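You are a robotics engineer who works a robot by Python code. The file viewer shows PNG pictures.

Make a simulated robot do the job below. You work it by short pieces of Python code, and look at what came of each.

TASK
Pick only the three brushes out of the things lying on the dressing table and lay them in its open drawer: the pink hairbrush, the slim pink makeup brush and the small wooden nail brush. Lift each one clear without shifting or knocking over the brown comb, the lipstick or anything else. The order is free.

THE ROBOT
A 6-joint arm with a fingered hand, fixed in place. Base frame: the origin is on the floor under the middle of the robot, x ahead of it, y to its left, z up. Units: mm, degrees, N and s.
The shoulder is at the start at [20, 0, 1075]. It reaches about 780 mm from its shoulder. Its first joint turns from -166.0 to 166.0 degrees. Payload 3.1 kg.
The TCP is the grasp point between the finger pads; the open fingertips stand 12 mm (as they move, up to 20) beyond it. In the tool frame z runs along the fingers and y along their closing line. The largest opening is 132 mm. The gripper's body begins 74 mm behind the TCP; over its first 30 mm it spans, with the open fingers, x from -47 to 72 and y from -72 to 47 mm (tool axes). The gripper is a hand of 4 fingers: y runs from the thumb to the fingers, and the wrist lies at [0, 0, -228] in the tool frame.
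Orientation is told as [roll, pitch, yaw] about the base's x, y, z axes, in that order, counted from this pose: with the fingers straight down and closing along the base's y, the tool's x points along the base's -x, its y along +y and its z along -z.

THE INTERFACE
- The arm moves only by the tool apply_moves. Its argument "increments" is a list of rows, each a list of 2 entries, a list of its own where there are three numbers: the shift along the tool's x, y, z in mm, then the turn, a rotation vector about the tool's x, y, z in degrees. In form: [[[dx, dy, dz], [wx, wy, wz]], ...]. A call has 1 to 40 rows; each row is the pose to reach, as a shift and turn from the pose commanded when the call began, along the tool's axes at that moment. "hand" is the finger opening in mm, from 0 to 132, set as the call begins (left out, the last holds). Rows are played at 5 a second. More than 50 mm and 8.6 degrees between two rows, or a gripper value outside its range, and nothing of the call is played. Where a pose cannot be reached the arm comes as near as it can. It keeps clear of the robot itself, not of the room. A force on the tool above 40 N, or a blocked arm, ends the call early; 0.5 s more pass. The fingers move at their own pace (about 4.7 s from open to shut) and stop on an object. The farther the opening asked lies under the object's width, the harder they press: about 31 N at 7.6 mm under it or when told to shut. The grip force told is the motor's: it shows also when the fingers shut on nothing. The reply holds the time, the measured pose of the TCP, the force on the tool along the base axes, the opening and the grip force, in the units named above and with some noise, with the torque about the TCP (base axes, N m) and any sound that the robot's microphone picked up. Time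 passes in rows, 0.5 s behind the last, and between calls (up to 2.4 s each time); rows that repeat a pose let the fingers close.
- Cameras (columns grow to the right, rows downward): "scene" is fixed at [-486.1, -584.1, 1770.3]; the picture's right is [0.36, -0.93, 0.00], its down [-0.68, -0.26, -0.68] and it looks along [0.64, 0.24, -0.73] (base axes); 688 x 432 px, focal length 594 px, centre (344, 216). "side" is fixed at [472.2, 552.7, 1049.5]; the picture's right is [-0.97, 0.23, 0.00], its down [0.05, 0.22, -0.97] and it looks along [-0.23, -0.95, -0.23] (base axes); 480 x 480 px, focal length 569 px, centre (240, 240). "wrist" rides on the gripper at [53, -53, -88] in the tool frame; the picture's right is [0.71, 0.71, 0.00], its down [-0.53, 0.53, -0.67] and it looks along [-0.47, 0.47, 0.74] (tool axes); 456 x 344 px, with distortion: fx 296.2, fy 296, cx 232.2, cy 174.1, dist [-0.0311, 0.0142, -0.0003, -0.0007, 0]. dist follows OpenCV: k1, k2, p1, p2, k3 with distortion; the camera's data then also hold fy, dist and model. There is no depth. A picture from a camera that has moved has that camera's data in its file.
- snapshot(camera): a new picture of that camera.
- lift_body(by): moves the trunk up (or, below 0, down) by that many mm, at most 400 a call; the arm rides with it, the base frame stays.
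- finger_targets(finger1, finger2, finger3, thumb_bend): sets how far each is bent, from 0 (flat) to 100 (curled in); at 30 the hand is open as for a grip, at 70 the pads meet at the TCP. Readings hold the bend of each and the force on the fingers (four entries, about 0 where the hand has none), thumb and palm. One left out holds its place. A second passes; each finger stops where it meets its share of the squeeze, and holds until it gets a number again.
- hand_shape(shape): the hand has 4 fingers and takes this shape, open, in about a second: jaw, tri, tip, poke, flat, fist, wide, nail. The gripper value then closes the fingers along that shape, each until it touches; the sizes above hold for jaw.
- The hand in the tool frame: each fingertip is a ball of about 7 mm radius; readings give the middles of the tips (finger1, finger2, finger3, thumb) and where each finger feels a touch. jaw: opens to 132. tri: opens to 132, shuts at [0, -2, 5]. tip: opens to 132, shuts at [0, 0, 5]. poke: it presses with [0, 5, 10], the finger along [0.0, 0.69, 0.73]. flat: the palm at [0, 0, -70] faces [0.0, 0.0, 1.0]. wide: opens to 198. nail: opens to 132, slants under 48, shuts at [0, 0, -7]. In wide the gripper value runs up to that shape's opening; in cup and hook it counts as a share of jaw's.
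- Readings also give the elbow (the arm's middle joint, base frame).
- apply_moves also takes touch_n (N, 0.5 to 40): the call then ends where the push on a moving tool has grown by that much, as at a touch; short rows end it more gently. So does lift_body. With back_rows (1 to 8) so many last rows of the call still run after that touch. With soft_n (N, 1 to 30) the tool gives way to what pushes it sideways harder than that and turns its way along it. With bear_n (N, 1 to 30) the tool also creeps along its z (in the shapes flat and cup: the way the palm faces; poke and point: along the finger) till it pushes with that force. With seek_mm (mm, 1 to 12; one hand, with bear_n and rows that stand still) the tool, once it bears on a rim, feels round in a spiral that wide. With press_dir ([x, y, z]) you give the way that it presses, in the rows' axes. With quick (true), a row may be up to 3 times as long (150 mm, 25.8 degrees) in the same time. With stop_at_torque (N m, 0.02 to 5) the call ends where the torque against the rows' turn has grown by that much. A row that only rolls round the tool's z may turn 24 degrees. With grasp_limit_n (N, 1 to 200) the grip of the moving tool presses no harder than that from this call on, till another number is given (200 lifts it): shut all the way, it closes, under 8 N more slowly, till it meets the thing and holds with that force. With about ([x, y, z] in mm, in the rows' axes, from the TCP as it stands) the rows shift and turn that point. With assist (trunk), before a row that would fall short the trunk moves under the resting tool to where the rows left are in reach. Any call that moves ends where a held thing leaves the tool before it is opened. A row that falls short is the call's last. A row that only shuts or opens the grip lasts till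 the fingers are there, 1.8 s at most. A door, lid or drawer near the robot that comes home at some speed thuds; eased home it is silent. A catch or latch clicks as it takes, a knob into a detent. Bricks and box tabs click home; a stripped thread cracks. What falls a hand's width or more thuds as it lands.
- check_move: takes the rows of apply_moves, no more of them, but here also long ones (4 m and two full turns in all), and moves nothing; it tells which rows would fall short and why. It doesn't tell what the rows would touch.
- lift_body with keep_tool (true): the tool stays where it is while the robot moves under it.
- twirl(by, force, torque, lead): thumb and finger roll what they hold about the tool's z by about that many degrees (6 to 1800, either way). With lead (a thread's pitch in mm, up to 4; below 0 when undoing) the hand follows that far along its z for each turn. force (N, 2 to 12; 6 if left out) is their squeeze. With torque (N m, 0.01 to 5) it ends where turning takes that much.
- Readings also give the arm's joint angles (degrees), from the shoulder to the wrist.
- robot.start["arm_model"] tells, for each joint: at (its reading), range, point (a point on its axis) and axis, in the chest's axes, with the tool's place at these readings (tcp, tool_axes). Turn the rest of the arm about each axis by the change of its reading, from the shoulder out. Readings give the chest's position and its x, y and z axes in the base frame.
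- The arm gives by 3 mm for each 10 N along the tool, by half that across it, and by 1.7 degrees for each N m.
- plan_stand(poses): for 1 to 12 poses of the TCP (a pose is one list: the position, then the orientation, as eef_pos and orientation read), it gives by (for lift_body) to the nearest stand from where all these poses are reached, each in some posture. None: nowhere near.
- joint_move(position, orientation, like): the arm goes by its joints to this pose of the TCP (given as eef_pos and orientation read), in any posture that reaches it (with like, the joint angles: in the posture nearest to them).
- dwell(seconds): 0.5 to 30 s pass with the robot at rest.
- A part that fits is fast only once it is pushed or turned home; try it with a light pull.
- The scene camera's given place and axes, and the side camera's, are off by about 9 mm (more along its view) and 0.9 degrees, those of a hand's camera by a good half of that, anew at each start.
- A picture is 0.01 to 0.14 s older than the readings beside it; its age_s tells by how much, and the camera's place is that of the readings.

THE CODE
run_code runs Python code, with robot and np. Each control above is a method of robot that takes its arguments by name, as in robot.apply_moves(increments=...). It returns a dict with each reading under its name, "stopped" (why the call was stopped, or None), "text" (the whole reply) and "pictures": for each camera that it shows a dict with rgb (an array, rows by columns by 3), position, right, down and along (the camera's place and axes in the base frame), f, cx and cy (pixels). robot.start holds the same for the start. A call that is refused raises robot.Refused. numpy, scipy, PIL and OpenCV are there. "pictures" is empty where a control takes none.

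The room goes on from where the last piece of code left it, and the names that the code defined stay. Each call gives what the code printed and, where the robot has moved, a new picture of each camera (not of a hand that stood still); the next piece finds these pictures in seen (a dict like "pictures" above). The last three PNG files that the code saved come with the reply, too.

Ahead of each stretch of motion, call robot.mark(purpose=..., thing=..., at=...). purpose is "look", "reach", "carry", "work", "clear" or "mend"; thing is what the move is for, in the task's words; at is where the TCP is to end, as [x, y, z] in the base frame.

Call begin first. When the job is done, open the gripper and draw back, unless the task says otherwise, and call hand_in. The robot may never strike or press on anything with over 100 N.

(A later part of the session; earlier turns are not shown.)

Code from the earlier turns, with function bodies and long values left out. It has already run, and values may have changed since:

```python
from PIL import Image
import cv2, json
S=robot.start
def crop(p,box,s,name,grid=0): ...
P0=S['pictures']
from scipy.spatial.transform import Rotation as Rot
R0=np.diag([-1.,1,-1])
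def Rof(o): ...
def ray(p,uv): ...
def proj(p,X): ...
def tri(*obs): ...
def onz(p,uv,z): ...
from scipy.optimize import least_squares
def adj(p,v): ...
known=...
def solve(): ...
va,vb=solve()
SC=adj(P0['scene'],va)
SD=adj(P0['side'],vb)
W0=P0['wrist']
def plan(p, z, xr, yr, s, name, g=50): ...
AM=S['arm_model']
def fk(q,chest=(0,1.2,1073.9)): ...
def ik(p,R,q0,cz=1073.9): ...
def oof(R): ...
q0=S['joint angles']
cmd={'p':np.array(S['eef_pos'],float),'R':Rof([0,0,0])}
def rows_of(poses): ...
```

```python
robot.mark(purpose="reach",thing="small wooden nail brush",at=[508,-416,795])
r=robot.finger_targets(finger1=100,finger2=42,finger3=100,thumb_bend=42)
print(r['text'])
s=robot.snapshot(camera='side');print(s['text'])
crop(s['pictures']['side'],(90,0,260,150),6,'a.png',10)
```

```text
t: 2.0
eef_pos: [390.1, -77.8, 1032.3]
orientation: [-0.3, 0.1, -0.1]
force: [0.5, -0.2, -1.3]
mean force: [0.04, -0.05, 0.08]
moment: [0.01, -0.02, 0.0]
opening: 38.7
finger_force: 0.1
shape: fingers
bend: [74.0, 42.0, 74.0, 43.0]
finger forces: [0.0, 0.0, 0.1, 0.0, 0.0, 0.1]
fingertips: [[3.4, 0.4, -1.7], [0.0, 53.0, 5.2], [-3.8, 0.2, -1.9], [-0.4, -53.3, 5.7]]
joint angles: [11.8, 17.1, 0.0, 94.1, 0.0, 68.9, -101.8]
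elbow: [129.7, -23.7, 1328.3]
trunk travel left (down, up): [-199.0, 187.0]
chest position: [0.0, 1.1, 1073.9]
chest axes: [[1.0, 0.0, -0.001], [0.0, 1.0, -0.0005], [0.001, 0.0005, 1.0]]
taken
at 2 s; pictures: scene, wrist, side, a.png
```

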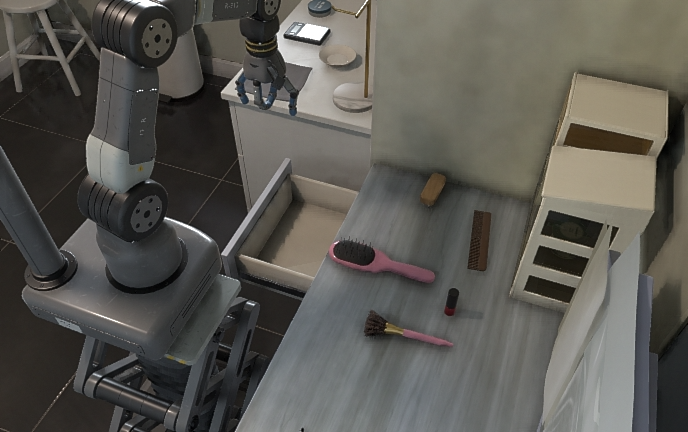

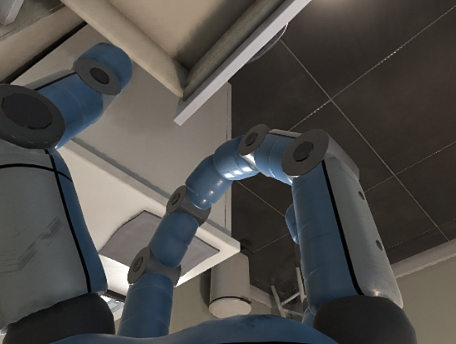

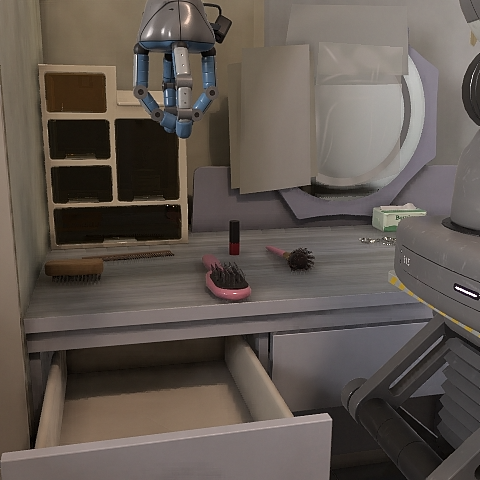

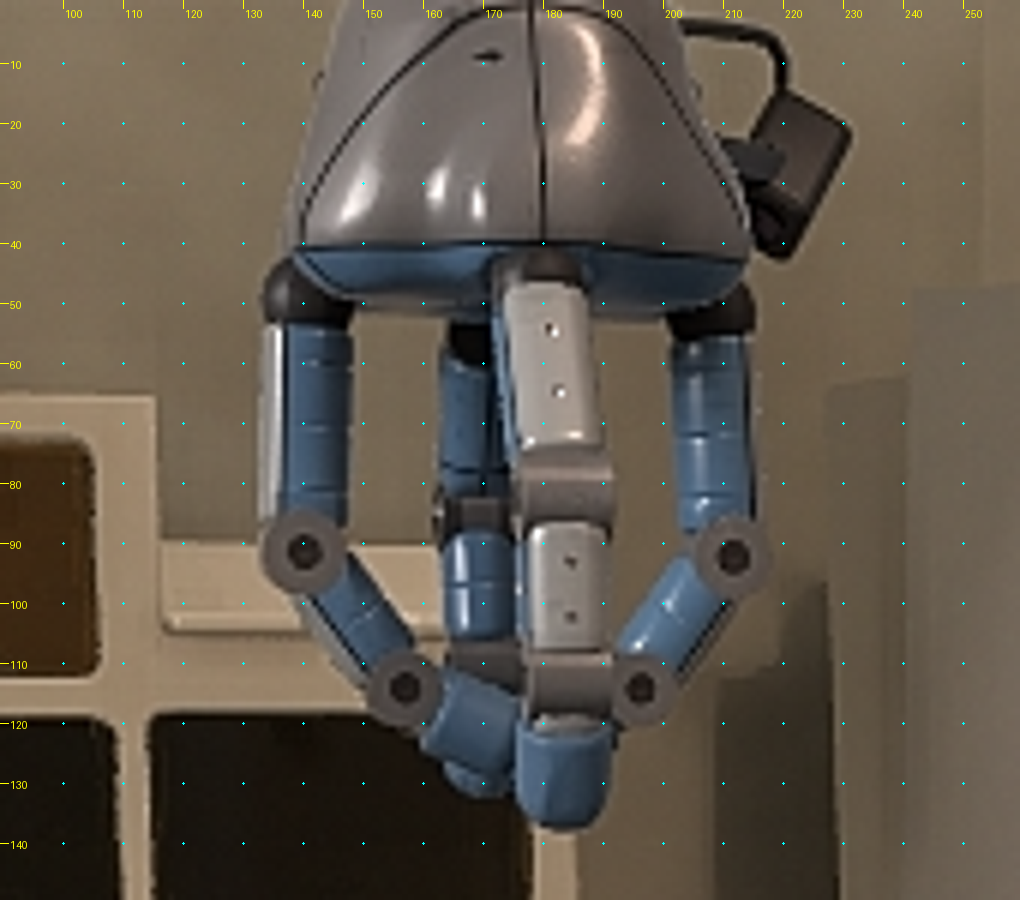

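```python
for o in ([-10,-26,-5],[-10,-25,-7],[-12,-24,-5],[-12,-24,-8],[-12,-25,-6],[-14,-22,-6],[-13,-23,-8]):
    R=Rof(o);g=np.array([502,-416.5,787.]);p=g-R[:,2]*5
    q,e=ik(p,R,q0);w=p-228*R[:,2]
    print(o,q,e,np.linalg.norm(w-[19,0.6,1074.6]).round(1),robot.check_move(increments=rows_of([(p+[-8,5,60],R),(p,R)]))['text'].split('\n')[0])
    print('    ',[(p+R@np.array(t)).round(0) for t in ([40,0,5],[0,25,5],[-58,0,5],[0,-25,5])])
for o in ([-12,-24,-90],[-12,-24,-75]):
    print(ik(np.array([325,-170,616.]),Rof(o),[10,80,0,80,-40,30,0]),ik(np.array([325,-170,850.]),Rof(o),[10,80,0,80,-40,30,0]))
# averaged, less noisy pictures
def avg(cam,n=6):
    ps=[robot.snapshot(camera=cam)['pictures'][cam] for _ in range(n)]
    p=dict(ps[-1]);p['rgb']=np.mean([x['rgb'] for x in ps],0).round().astype(np.uint8)
    if cam=='wrist':
        for k in('position','right','down','along'): p[k]=np.mean([x[k] for x in ps],0)
    return p
def gam(p,g=0.65): return (255*(p['rgb']/255.)**g).astype(np.uint8)
A0=adj(avg('scene'),va);B0=adj(avg('side'),vb)
crop(gam(B0),(30,245,120,295),12,'a.png',10)
crop(gam(B0),(190,235,325,305),9,'b.png',10)
crop(gam(A0),(320,225,460,355),8,'c.png',10)
```

```text
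[-10, -26, -5] [  43.6   81.3    0.    35.2   12.6   37.5 -134.6] 0.0 539.7 every row is in reach
     [array([ 466., -413.,  769.]), array([ 506., -392.,  783.]), array([ 554., -421.,  812.]), array([ 498., -441.,  791.])]
[-10, -25, -7] [  43.    82.     0.    33.2    9.4   39.  -129.8] 0.0 541.4 every row is in reach
     [array([ 466., -412.,  770.]), array([ 507., -392.,  783.]), array([ 554., -423.,  812.]), array([ 497., -441.,  791.])]
[-12, -24, -5] [  42.4   81.6    0.    34.     7.    38.3 -129.4] 0.0 540.7 every row is in reach
     [array([ 466., -413.,  771.]), array([ 506., -392.,  782.]), array([ 555., -421.,  811.]), array([ 498., -441.,  792.])]
[-12, -24, -8] [  41.8   81.2    0.    34.9    4.5   37.5 -124.2] 0.0 540.0 every row is in reach
     [array([ 466., -411.,  771.]), array([ 507., -393.,  782.]), array([ 554., -424.,  811.]), array([ 497., -440.,  792.])]
[-12, -25, -6] [  42.5   80.2    0.    37.3    7.7   35.5 -129. ] 0.0 537.8 every row is in reach
     [array([ 466., -413.,  770.]), array([ 507., -392.,  782.]), array([ 554., -422.,  812.]), array([ 497., -441.,  792.])]
[-14, -22, -6] [  41.    82.3    0.    32.3    0.9   39.5 -122.9] 0.0 542.1 every row is in reach
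     [array([ 465., -413.,  772.]), array([ 507., -393.,  781.]), array([ 555., -422.,  809.]), array([ 497., -440.,  793.])]
[-13, -23, -8] [  41.3   81.7    0.    33.7    1.8   38.4 -121.8] 0.0 541.0 every row is in reach
     [array([ 466., -411.,  771.]), array([ 508., -393.,  782.]), array([ 555., -424.,  810.]), array([ 496., -440.,  792.])]
(array([ 12.8,  82.3,   0. ,  86.5, -56.6,  31.4,  43.8]), 0.0) (array([ 12.7,  38.3,   0. , 111.3, -38.2,  44.6,  20.8]), 0.0)
(array([ 12.2,  80.8,   0. ,  93.7, -78.9,  27.3,  52.9]), 0.0) (array([ 12.2,  35. ,   0. , 118.5, -48.2,  37.1,  17.2]), 0.0)
at 2 s; pictures: scene, wrist, side, a.png, b.png, c.png
```

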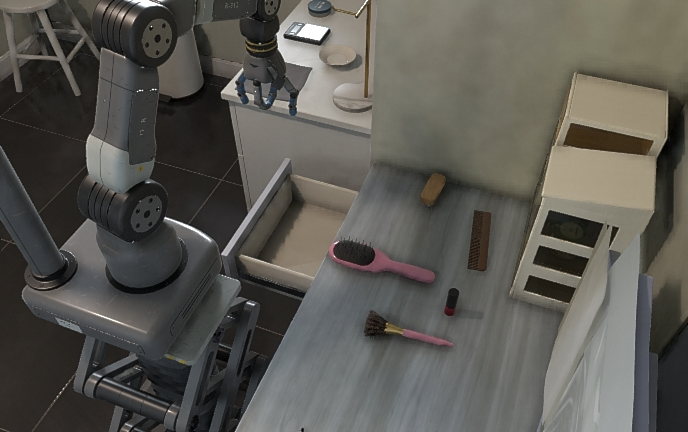

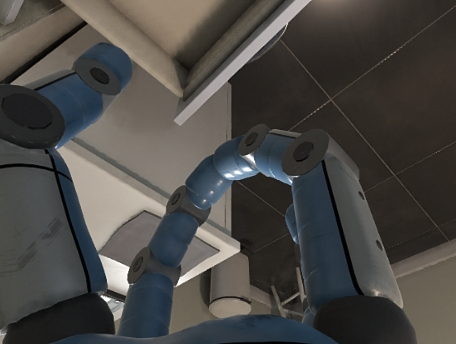

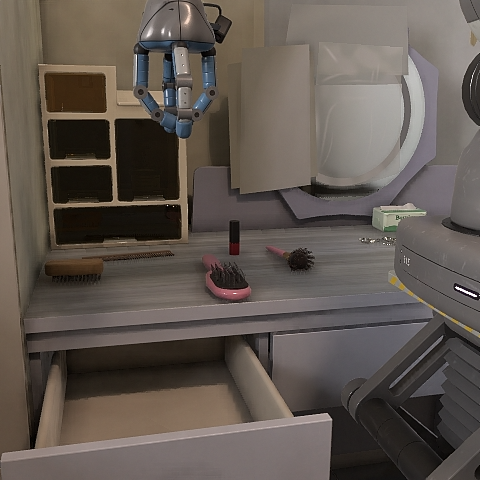

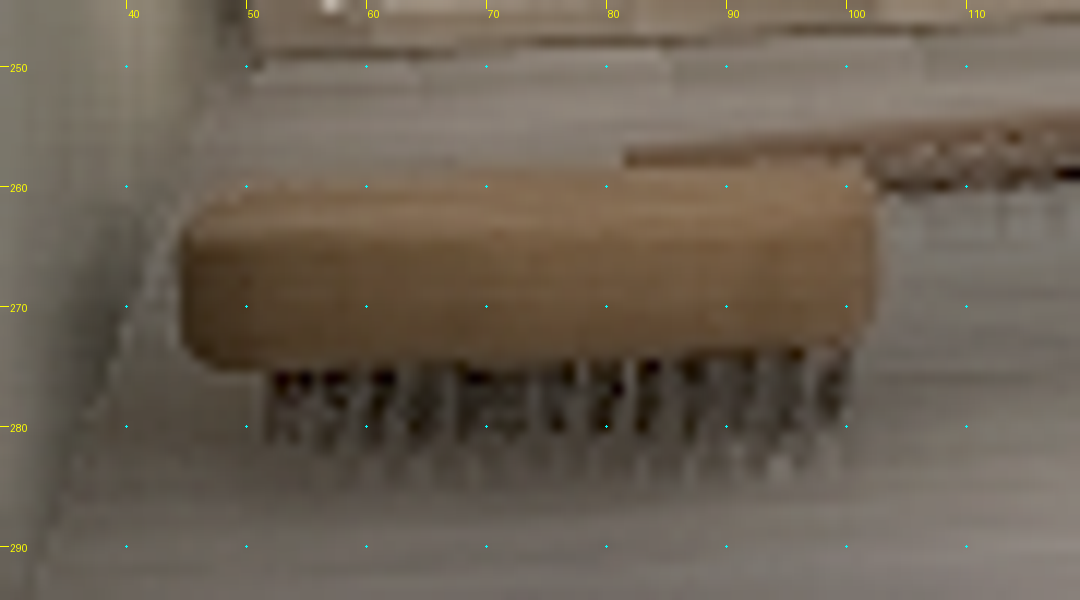

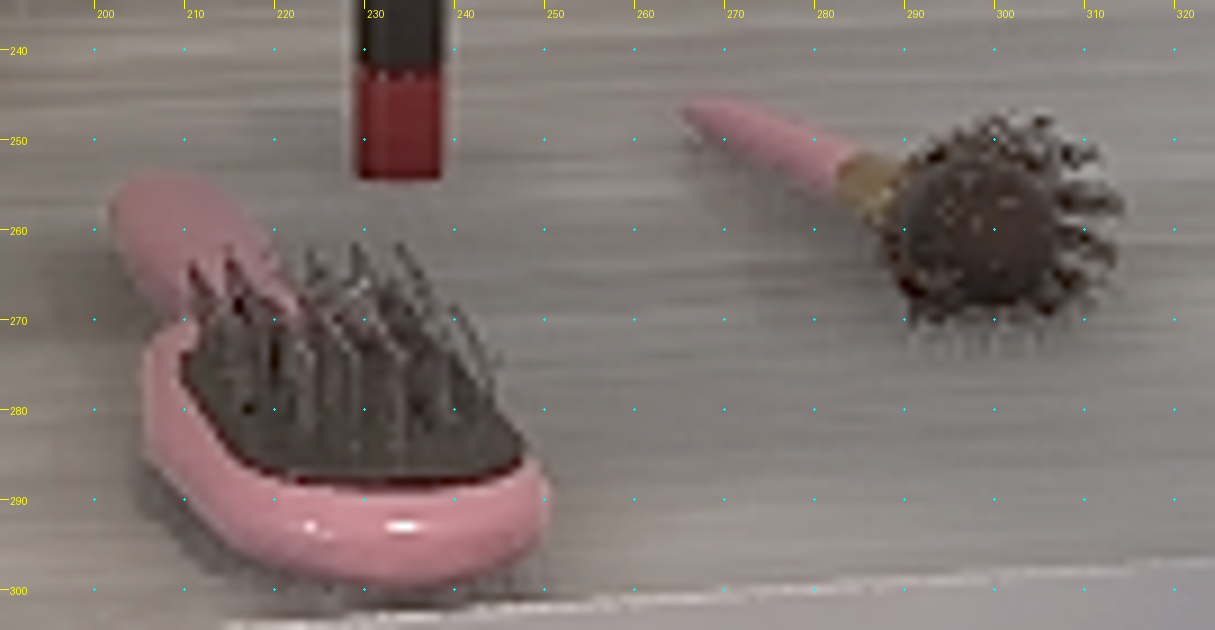

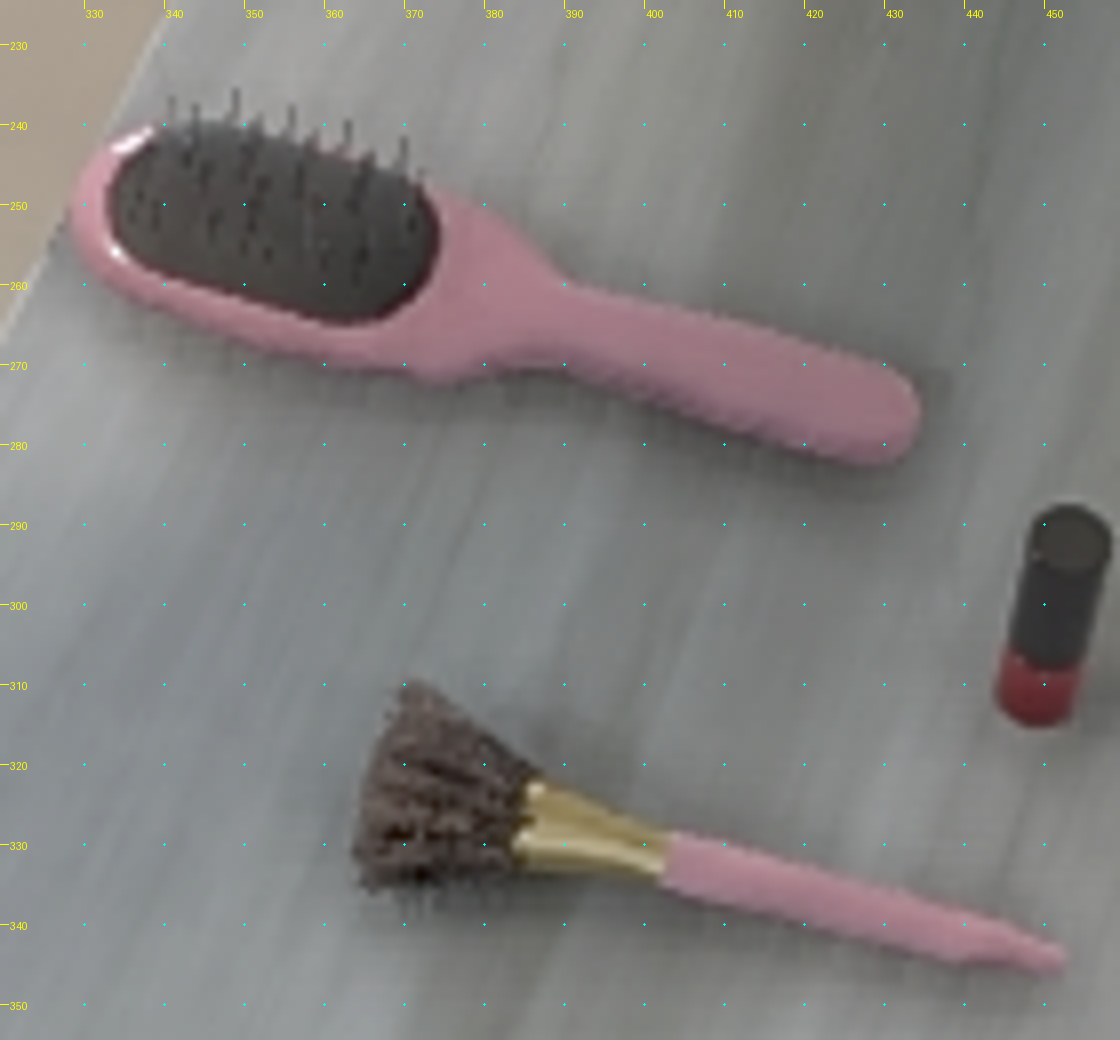

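```python
from scipy.spatial.transform import Slerp
def path(wps,step=36,ang=6.5,blend=45,ease=True):
    """rounded polyline through (p,R) waypoints from the commanded pose"""
    P=[cmd['p']]+[np.array(w[0],float) for w in wps];Rr=[cmd['R']]+[w[1] for w in wps]
    L=[max(np.linalg.norm(P[i+1]-P[i])/step,np.degrees(Rot.from_matrix(Rr[i].T@Rr[i+1]).magnitude())/ang,1e-3) for i in range(len(P)-1)]
    T=np.r_[0,np.cumsum(L)];sl=Slerp(T,Rot.from_matrix(Rr));P=np.array(P)
    lin=lambda t:np.array([np.interp(t,T,P[:,k]) for k in range(3)])
    def pos(t):
        for i in range(1,len(T)-1):
            b=min(blend/step,L[i-1]/2,L[i]/2)
            if abs(t-T[i])<b:
                u=(t-T[i]+b)/(2*b);return (1-u)**2*lin(T[i]-b)+2*u*(1-u)*P[i]+u*u*lin(T[i]+b)
        return lin(t)
    n=1
    while True:
        w=np.array([min(1,(i+1)/3,(n-i)/3.5) if ease else 1 for i in range(n)])
        if w.sum()>=T[-1]: break
        n+=1
    ts=np.minimum(np.cumsum(w)/w.sum()*T[-1],T[-1])
    return [(pos(t),sl(t).as_matrix()) for t in ts]
def show(r):
    print({k:r.get(k) for k in('stopped','t','eef_pos','orientation','force','mean force','moment','opening','finger_force','bend','finger forces','fingertips','joint angles','chest position')})
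    known=('t:','eef_pos','orientation','force','mean force','moment','opening','finger_force','shape','bend','finger forces','fingertips','joint angles','elbow','trunk travel','chest')
    for l in r['text'].split('\n'):
        if not l.startswith(known): print('  >',l)
def go(wps,step=36,ang=6.5,blend=45,ease=True,check=True,**kw):
    ps=path(wps,step,ang,blend,ease);rows=rows_of(ps)
    if check:
        t=robot.check_move(increments=rows)['text']
        if not t.startswith('every row'): print('NOT MOVED',t);return None
    r=robot.apply_moves(increments=rows,**kw)
    if r['stopped']: cmd['p']=np.array(r['eef_pos']);cmd['R']=Rof(r['orientation'])
    else: cmd['p'],cmd['R']=ps[-1]
    print(len(rows),'rows; cmd',cmd['p'].round(1),oof(cmd['R']));show(r);return r
def tipsof(r): return [np.array(r['eef_pos'])+Rof(r['orientation'])@np.array(t) for t in r['fingertips']]
cmd['p']=np.array([390.3,-77,1032.]);cmd['R']=Rof([-0.1,0.05,0])
Rn=Rof([-10,-25,-5]);gn=np.array([502,-416.5,786.5]);pn=gn-5*Rn[:,2]
robot.mark(purpose="reach",thing="small wooden nail brush",at=list(map(float,pn.round())))
r=robot.finger_targets(finger1=48,finger2=51,finger3=40,thumb_bend=51);show(r)
r=go([(pn+[-12,15,100],Rn),(pn+[0,0,45],Rn)])
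print(np.round(tipsof(r),1))
```

```text
{'stopped': None, 't': 3.3, 'eef_pos': [390.1, -77.6, 1032.2], 'orientation': [-0.3, 0.1, 0.0], 'force': [-0.5, 0.3, -0.3], 'mean force': [0.24, 0.02, -0.08], 'moment': [-0.02, 0.01, 0.01], 'opening': 39.9, 'finger_force': 0.1, 'bend': [50.0, 51.0, 47.0, 51.0], 'finger forces': [0.1, 0.0, 0.1, 0.0, 0.0, 0.0], 'fingertips': [[38.7, 0.6, 6.3], [1.0, 38.0, 4.9], [-44.7, -0.4, 6.8], [-0.1, -38.0, 7.0]], 'joint angles': [11.8, 17.1, 0.0, 94.1, -0.1, 68.9, -101.8], 'chest position': [-0.1, 1.2, 1073.9]}
15 rows; cmd [ 500.  -415.5  836. ] [-10. -25.  -5.]
{'stopped': None, 't': 7.3, 'eef_pos': [500.4, -414.8, 834.6], 'orientation': [-9.8, -24.9, -5.4], 'force': [-0.3, -0.6, 0.7], 'mean force': None, 'moment': [0.01, 0.0, 0.02], 'opening': 42.1, 'finger_force': 0.2, 'bend': [48.0, 51.0, 40.0, 51.0], 'finger forces': [0.0, 0.1, 0.0, 0.0, 0.1, 0.0], 'fingertips': [[42.6, 0.4, 5.4], [1.0, 38.0, 4.9], [-55.9, 0.0, 5.1], [-0.1, -38.0, 7.0]], 'joint angles': [43.5, 74.2, 0.0, 39.4, 10.8, 41.1, -132.6], 'chest position': [1.3, 0.4, 1074.4]}
  > joints allow a turn about the tool's z of: [300.0, -40.0]
[[ 464.1 -411.9  811.8]
 [ 507.7 -378.7  823.9]
 [ 552.9 -420.6  853.6]
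 [ 497.  -453.3  834.3]]
at 7 s; pictures: scene, wrist, side
```

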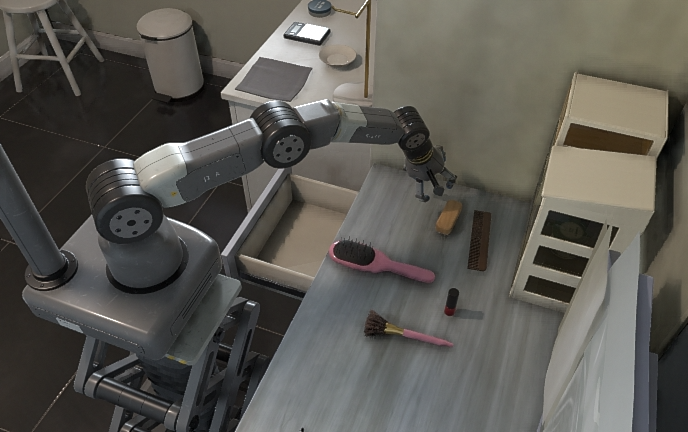

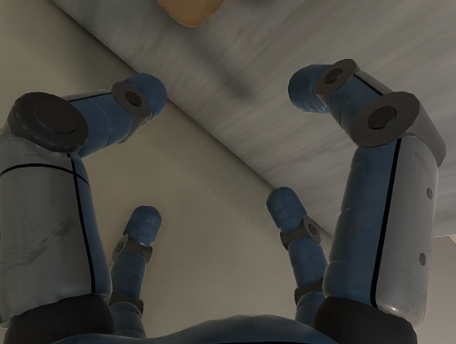

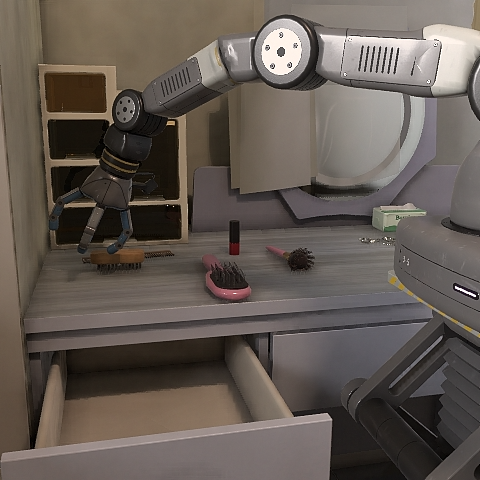

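```python
A1r=avg('scene');B1r=avg('side');A1=adj(A1r,va);B1=adj(B1r,vb);W1=avg('wrist',3)
t1=tipsof(r)
for t in t1: print(t.round(1),proj(A1,t).round(1),proj(B1,t).round(1),proj(W1,t).round(1))
crop(gam(A1),(395,155,500,275),9,'a.png',10)
crop(gam(B1),(40,200,180,285),8,'b.png',10)
d=np.abs(A1['rgb'].astype(int)-A0['rgb']).clip(0,63).astype(np.uint8)*4
crop(d,(280,140,620,400),3,'c.png')
```

```text
[ 464.1 -411.9  811.8] [424.5 197.6] [109.7 250.2] [322.1  92.7]
[ 507.7 -378.7  823.9] [416.3 177.7] [ 82.  249.3] [291.8 204.8]
[ 552.9 -420.6  853.6] [440.5 160.2] [ 53.3 227.3] [152.4 222.6]
[ 497.  -453.3  834.3] [447.3 185.6] [ 89.2 233. ] [155.7  98.2]
at 7 s; pictures: a.png, b.png, c.png
```

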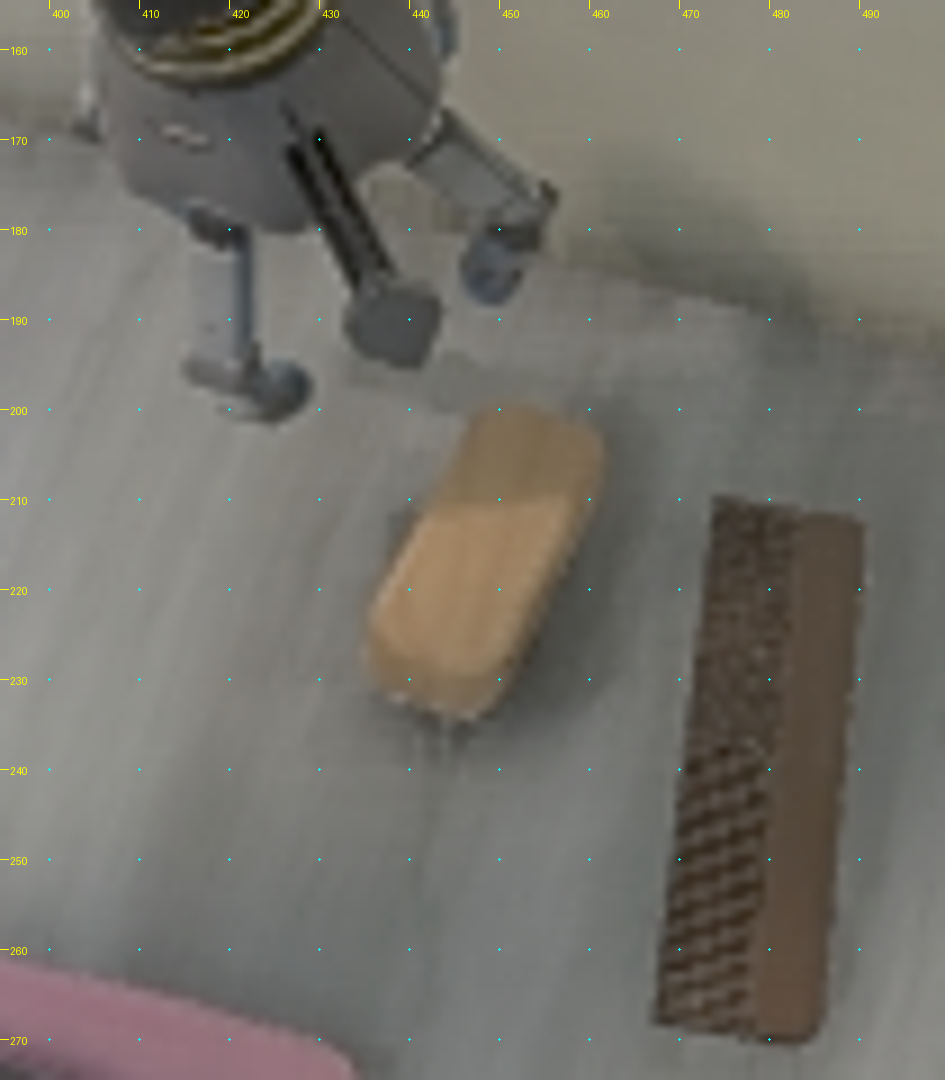

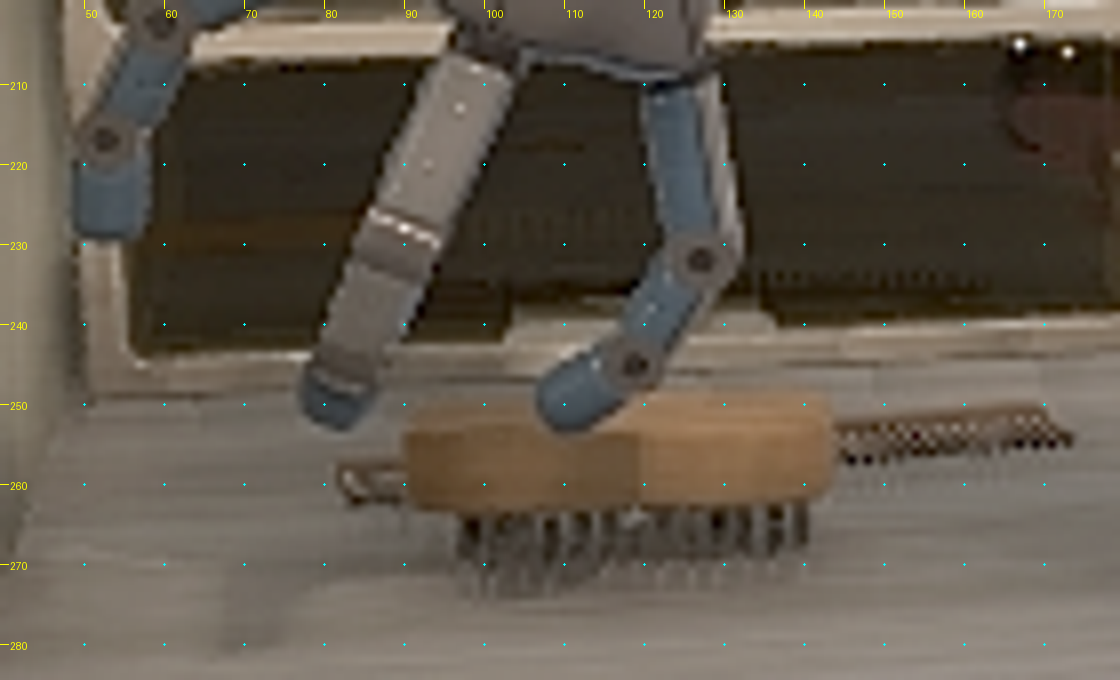

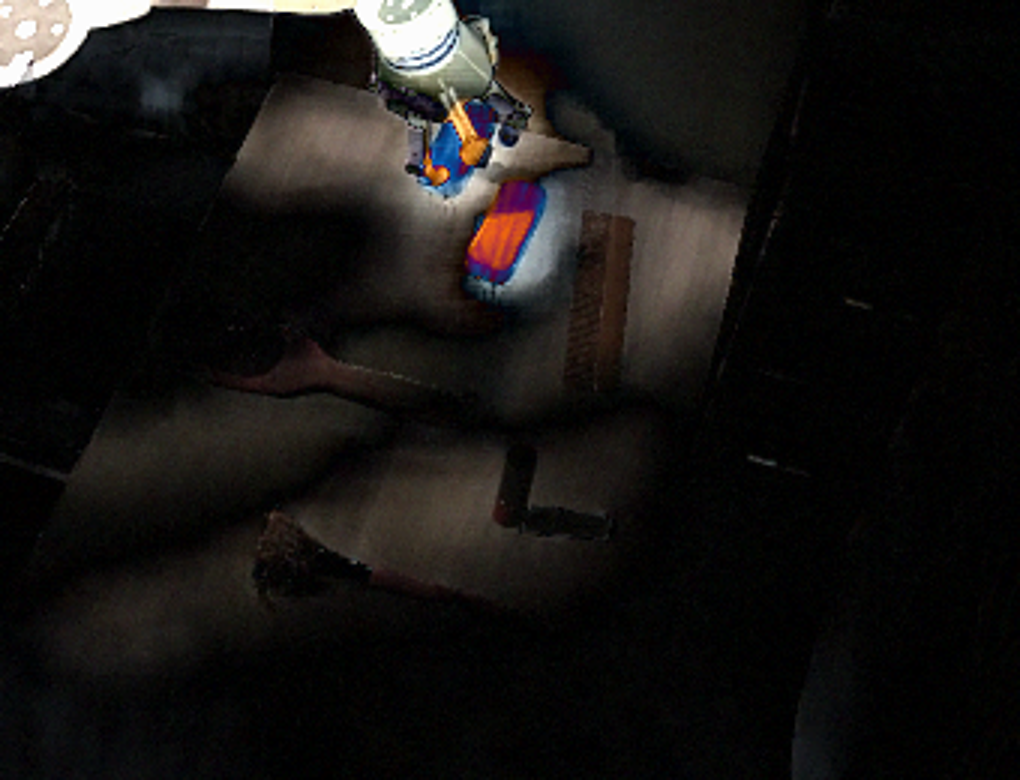

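```python
known+=[('scene',t1[0],(426,197.5)),('scene',t1[3],(449,185)),('side',t1[0],(110.5,249.6)),('side',t1[1],(81.7,249)),('side',t1[2],(53.2,226.3))]
va,vb=solve();A1=adj(A1r,va);B1=adj(B1r,vb)
for z in (757,760,763):
    print(z,'edge scene',onz(A1,(373,164),z),onz(A1,(293,318),z),'side',onz(B1,(24,319),z),onz(B1,(339,295.5),z))
print('top centre',tri((A1,(448.7,214.2)),(B1,(117.2,250.8))))
def ony(p,uv,y):
    o,d=ray(p,uv);return (o+d*(y-o[1])/d[1]).round(1)
print([ony(B1,uv,-450) for uv in [(117,253),(117,263),(117,271.5)]],ony(B1,(89.7,258),-463),ony(B1,(143.8,256),-462))
plan(A1,794,(360,540),(-580,-400),5,'a.png',20)
plan(W1,794,(360,540),(-580,-400),5,'b.png',20)
for o in ([-10,-24,-5],[-10,-22,-5],[-12,-20,-5],[-12,-21,-7],[-14,-18,-6]):
  for gx in (427,447):
    R=Rof(o);g=np.array([gx,-467,786.]);p=g-R[:,2]*5
    q,e=ik(p,R,q0);w=p-228*R[:,2]
    print(o,gx,q,e,np.linalg.norm(w-[19,0.6,1074.6]).round(1))
```

```text
[ 5.98  4.29 -5.81  0.1   0.11  0.18 -1.56 -6.25  1.43  0.08  0.35 -0.11] 7.198435269896231
liptop [ 220.5 -533.3  828.1] [ 223.3 -540.8  824.6]
lipbot [ 220.9 -533.5  760.8] [ 224.  -541.1  756.4]
mtip [ 147.1 -558.6  764.4] [ 149.5 -566.2  759.7]
fer [ 136.2 -462.9  772.9] [ 138.5 -469.2  768.3]
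d1 [228.3  -0.9 701.2] [231.8  -2.4 695.8]
d2 [228.5 -13.9 701.2] [232.  -15.5 695.8]
d3 [584.  -12.9 702.7] [591.7 -16.5 697.9]
comb [ 340.  -544.2  762.8] [ 344.3 -552.3  758.9]
757 edge scene [ 585.8 -246.1  757. ] [  96.6 -246.6  757. ] side [ 586.7 -255.1  757. ] [ 112.9 -253.5  757. ]
760 edge scene [ 582.7 -247.1  760. ] [  94.9 -247.5  760. ] side [ 585.5 -246.9  760. ] [ 116.6 -245.3  760. ]
763 edge scene [ 579.5 -248.1  763. ] [  93.2 -248.5  763. ] side [ 584.4 -238.7  763. ] [ 120.2 -237.1  763. ]
top centre (array([ 450.1, -471.3,  793.8]), [0.5, 0.5])
[array([ 451.4, -450. ,  795.5]), array([ 452.2, -450. ,  777.2]), array([ 452.9, -450. ,  761.5])] [ 498.8 -463.   785.6] [ 404.1 -462.   784.2]
[-10, -24, -5] 427 [  52.8   77.5    0.    42.4   17.1   37.5 -147.2] 0.0 532.4
[-10, -24, -5] 447 [  51.1   84.1    0.    28.7   13.9   43.9 -142. ] 0.0 544.6
[-10, -22, -5] 427 [  52.2   79.2    0.    38.3   13.4   40.9 -143.7] 0.0 536.8
[-10, -22, -5] 447 [  50.5   91.     0.    14.1   10.2   52.6 -138.2] 0.1 549.2
[-12, -20, -5] 427 [  51.    78.8    0.    38.7    8.5   40.2 -139.2] 0.0 536.4
[-12, -20, -5] 447 [  49.3   90.9    0.    14.1    6.1   52.5 -135. ] 0.0 549.0
[-12, -21, -7] 427 [  50.9   77.5    0.    41.7    8.7   37.6 -137.5] 0.0 533.2
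[-12, -21, -7] 447 [  49.3   84.9    0.    26.4    6.5   45.3 -133.7] 0.0 545.9
[-14, -18, -6] 427 [  49.6   78.6    0.    39.     2.7   39.9 -133.1] 0.0 536.1
[-14, -18, -6] 447 [  48.    90.8    0.    14.1    1.4   52.5 -130.4] 0.1 549.2
at 7 s; pictures: a.png, b.png
```

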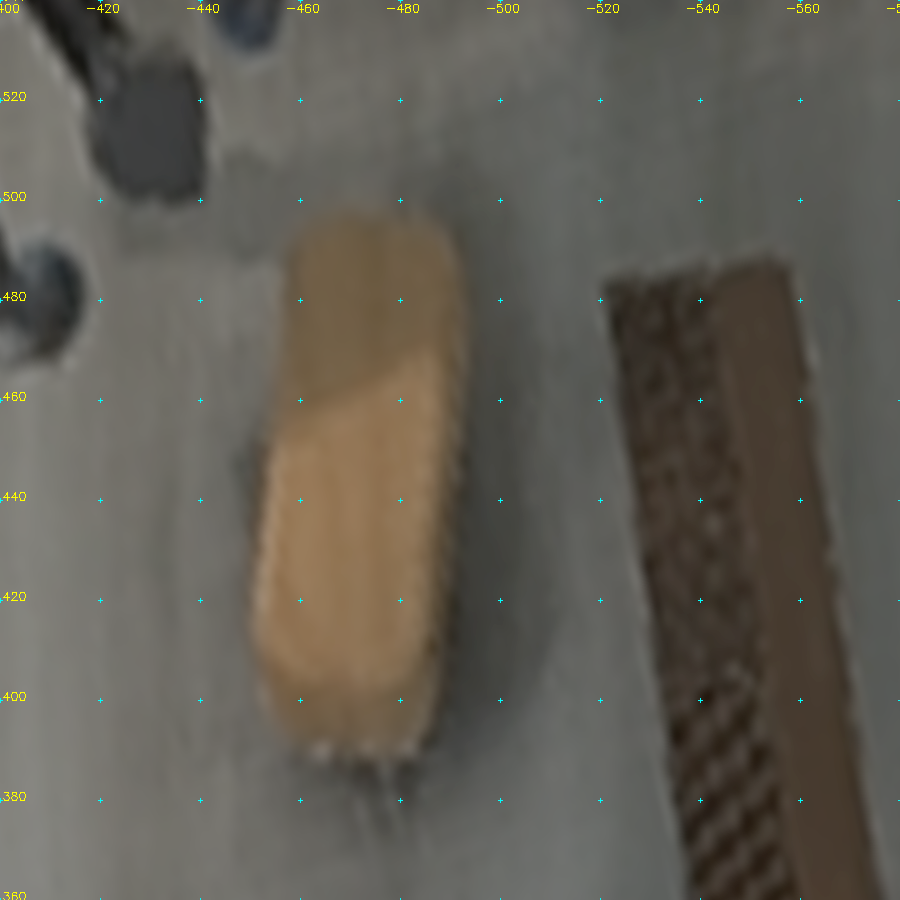

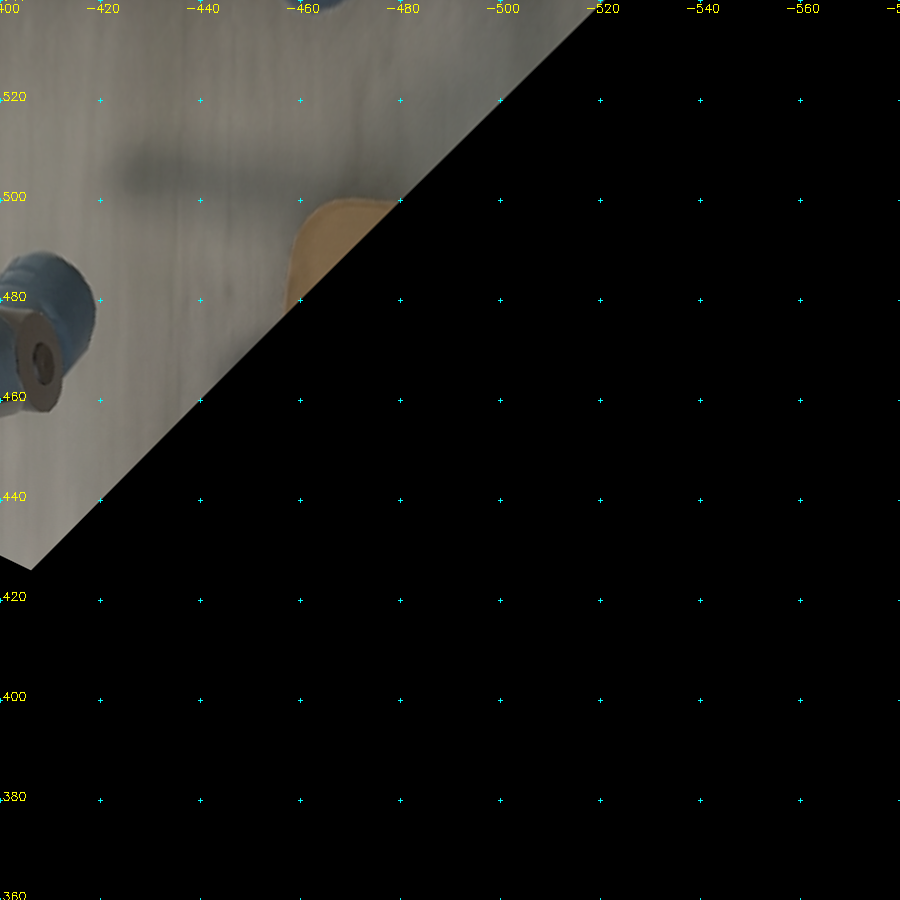

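```python
Rn=Rof([-11,-22.5,-5]);gn=np.array([431,-470.3,786.5]);pn=gn-5.5*Rn[:,2]
robot.mark(purpose="reach",thing="small wooden nail brush",at=list(map(float,pn.round())))
r=go([(pn+[22,14,58],Rn),(pn+[0,0,38],Rn)],step=24)
t2=tipsof(r);print(np.round(t2,1))
W2=avg('wrist',3);plan(W2,795,(360,540),(-580,-400),5,'a.png',20)
B2=adj(avg('side',3),vb);crop(gam(B2),(70,200,190,285),8,'b.png',10)
```

```text
7 rows; cmd [ 429.  -469.1  829.5] [-11.  -22.5  -5. ]
{'stopped': None, 't': 9.1, 'eef_pos': [429.0, -469.1, 830.1], 'orientation': [-11.1, -22.4, -5.1], 'force': [0.1, -0.4, 0.3], 'mean force': None, 'moment': [0.02, 0.0, 0.01], 'opening': 42.1, 'finger_force': 0.1, 'bend': [48.0, 51.0, 40.0, 51.0], 'finger forces': [0.0, 0.0, 0.1, 0.0, 0.0, 0.1], 'fingertips': [[42.6, 0.4, 5.4], [1.0, 38.0, 4.9], [-55.9, 0.0, 5.1], [-0.1, -38.0, 7.0]], 'joint angles': [52.0, 72.7, 0.0, 43.1, 12.6, 41.4, -142.6], 'chest position': [1.1, 0.2, 1074.4]}
  > joints allow a turn about the tool's z of: [310.0, -30.0]
[[ 391.8 -466.4  808.9]
 [ 435.9 -433.2  818.5]
 [ 482.3 -474.8  846.8]
 [ 425.5 -507.6  830.6]]
at 9 s; pictures: scene, wrist, side, a.png, b.png
```

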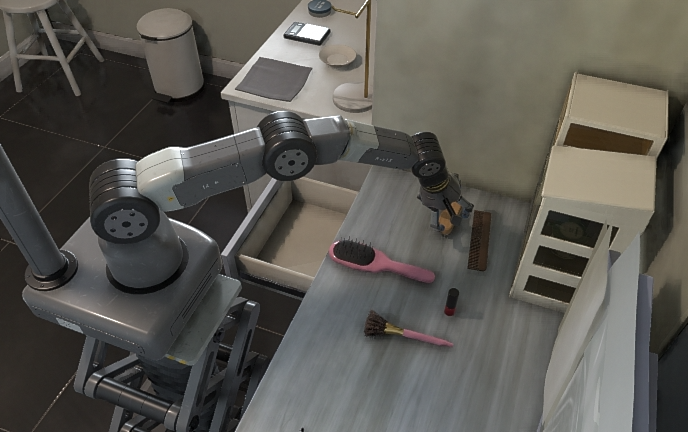

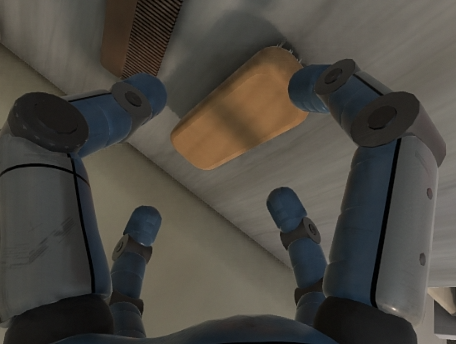

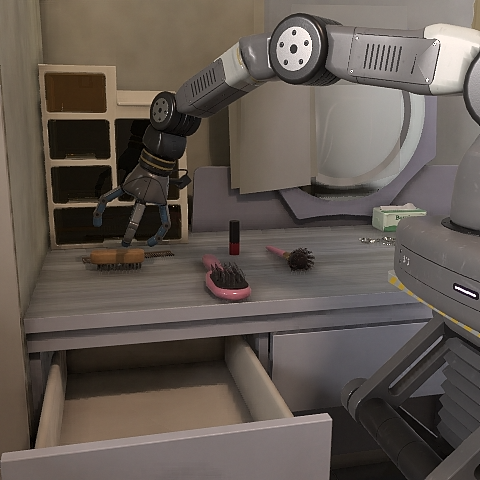

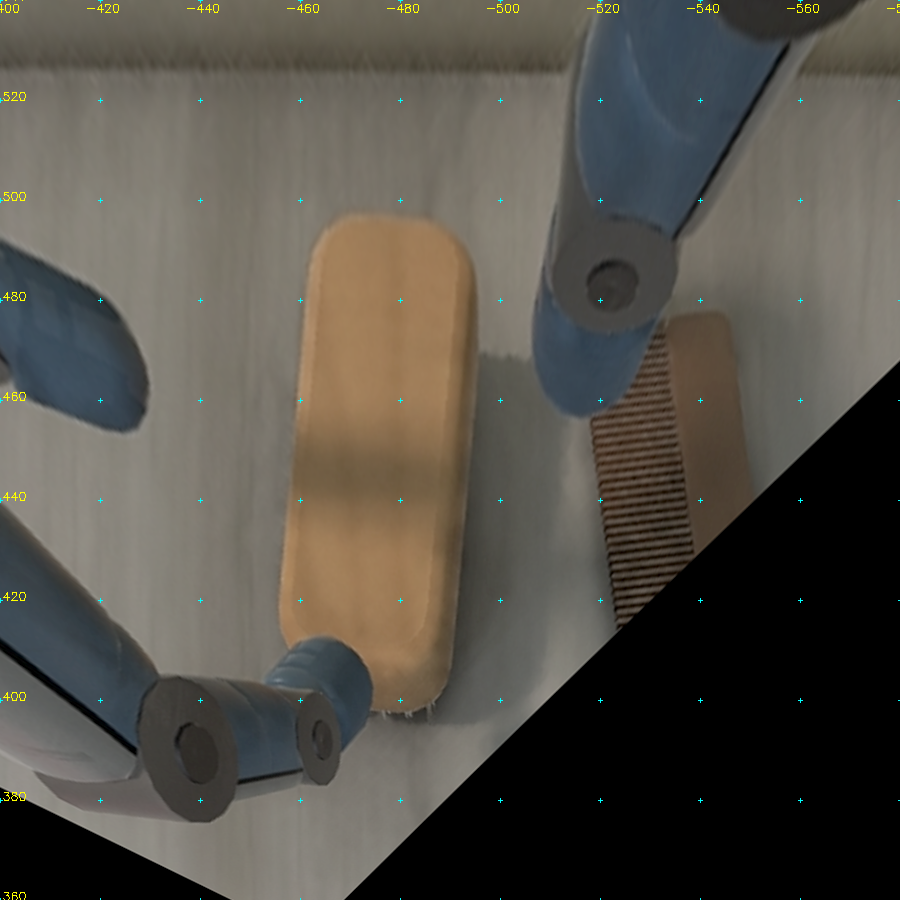

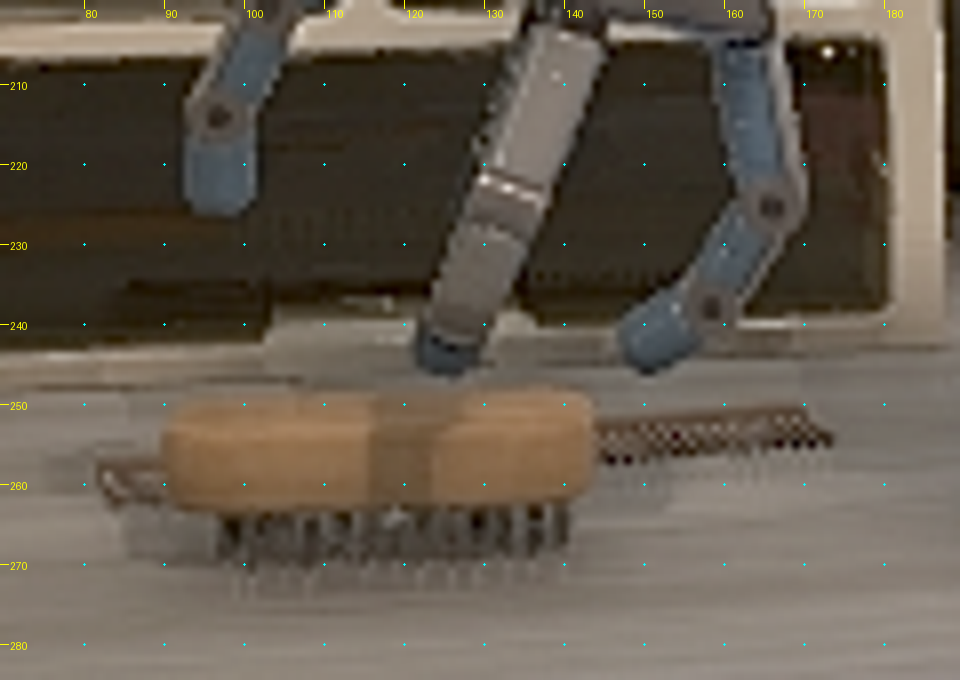

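```python
pn=pn+[0,-0.7,-0.3]
r=go([(pn,Rn)],step=10,touch_n=5,grasp_limit_n=16)
print(np.round(tipsof(r),1))
if not r['stopped']:
    r=robot.finger_targets(finger2=68,thumb_bend=68);show(r);print(np.round(tipsof(r),1))
B2=adj(avg('side',3),vb);crop(gam(B2),(70,200,190,285),8,'b.png',10)
```

```text
7 rows; cmd [ 429.  -469.8  791.2] [-11.  -22.5  -5. ]
{'stopped': None, 't': 11.3, 'eef_pos': [428.2, -468.3, 790.9], 'orientation': [-11.1, -22.4, -5.1], 'force': [-0.3, -1.1, 0.2], 'mean force': None, 'moment': [0.03, 0.0, 0.0], 'opening': 42.1, 'finger_force': 0.0, 'bend': [48.0, 51.0, 40.0, 51.0], 'finger forces': [0.0, 0.0, 0.1, 0.0, 0.0, 0.1], 'fingertips': [[42.6, 0.4, 5.4], [1.0, 38.0, 4.9], [-55.9, 0.0, 5.1], [-0.1, -38.0, 7.0]], 'joint angles': [51.9, 78.5, 0.0, 39.5, 13.1, 39.2, -143.3], 'chest position': [1.1, 0.3, 1074.4]}
  > joints allow a turn about the tool's z of: [310.0, -30.0]
[[ 391.  -465.6  769.7]
 [ 435.1 -432.4  779.3]
 [ 481.5 -474.   807.6]
 [ 424.7 -506.8  791.4]]
{'stopped': None, 't': 12.6, 'eef_pos': [428.4, -469.2, 791.3], 'orientation': [-11.1, -22.4, -5.1], 'force': [-0.1, -1.6, 2.3], 'mean force': [-0.1, -0.21, 0.32], 'moment': [0.03, -0.01, 0.0], 'opening': 29.3, 'finger_force': 5.0, 'bend': [48.0, 53.0, 40.0, 68.0], 'finger forces': [0.0, 4.4, 0.0, 0.0, 5.6, 0.0], 'fingertips': [[42.6, 0.4, 5.4], [0.1, 31.5, 9.2], [-55.9, 0.0, 5.1], [-0.3, -12.8, 7.8]], 'joint angles': [51.9, 78.5, 0.0, 39.5, 13.1, 39.2, -143.3], 'chest position': [0.8, 0.4, 1074.5]}
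  > touch: [-, [-0.8, 28.4, 9.8], -, [0.6, -8.7, 6.0]]
[[ 391.2 -466.5  770.1]
 [ 436.6 -440.7  777.3]
 [ 481.7 -474.9  808. ]
 [ 429.4 -483.4  786.6]]
at 13 s; pictures: scene, wrist, side, b.png
```

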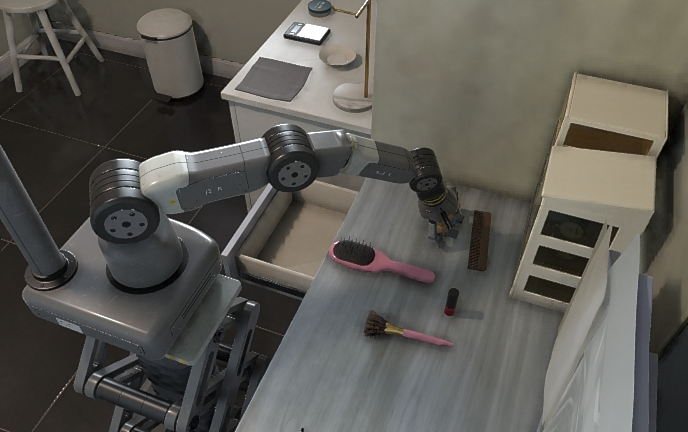

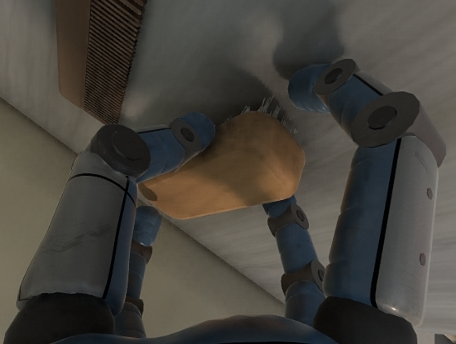

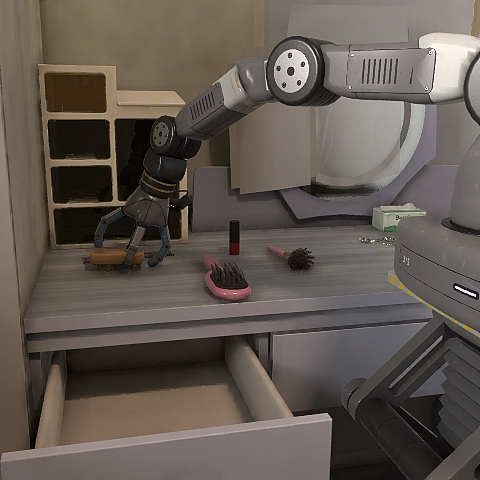

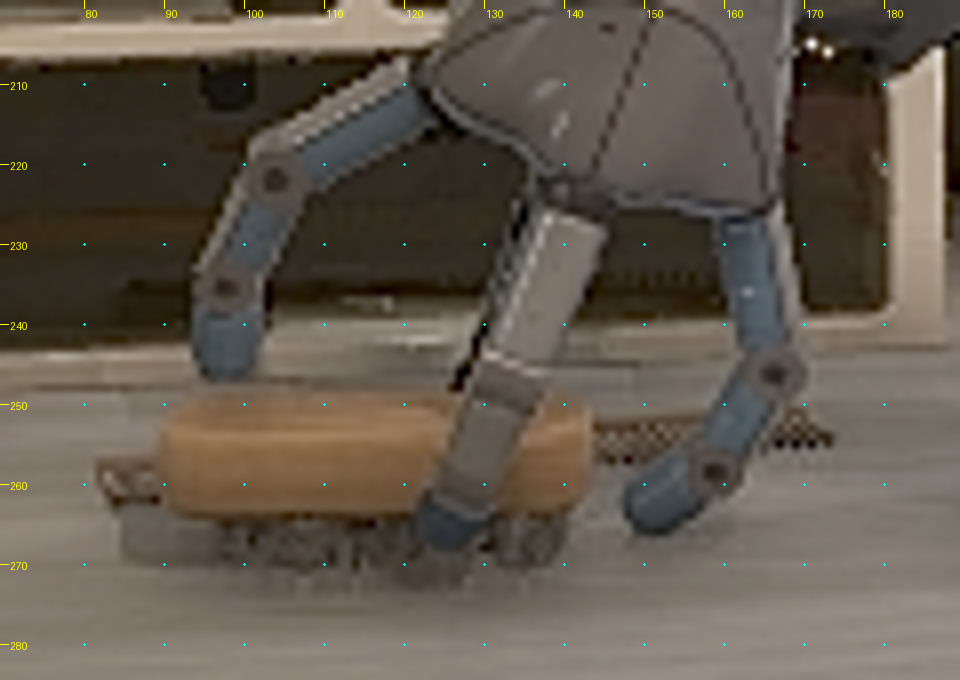

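```python
robot.mark(purpose="carry",thing="small wooden nail brush",at=[322,-165,616])
r=go([(pn+[0,3,45],Rn)],step=14)
print(np.round(tipsof(r),1))
B2=adj(avg('side',3),vb);crop(gam(B2),(70,180,190,285),8,'b.png',10)
```

```text
6 rows; cmd [ 429.  -466.8  836.2] [-11.  -22.5  -5. ]
{'stopped': None, 't': 14.4, 'eef_pos': [429.2, -466.9, 836.2], 'orientation': [-11.1, -22.3, -5.1], 'force': [-0.3, 0.6, -0.6], 'mean force': None, 'moment': [-0.01, 0.02, 0.02], 'opening': 27.7, 'finger_force': 8.1, 'bend': [48.0, 49.0, 40.0, 68.0], 'finger forces': [0.0, 8.2, 0.0, 0.0, 8.1, 0.0], 'fingertips': [[42.6, 0.4, 5.4], [-0.2, 40.1, 11.9], [-55.9, 0.0, 5.1], [0.0, -4.5, 1.8]], 'joint angles': [51.7, 71.2, 0.0, 44.6, 12.4, 41.4, -142.2], 'chest position': [1.2, 0.2, 1074.4]}
  > touch: [-, [0.4, 35.9, 11.8], -, [1.0, -0.1, 3.3]]
  > joints allow a turn about the tool's z of: [310.0, -30.0]
[[ 391.9 -464.2  815.1]
 [ 440.  -430.7  818.3]
 [ 482.5 -472.6  852.8]
 [ 429.1 -471.7  835.4]]
at 14 s; pictures: scene, wrist, side, b.png
```

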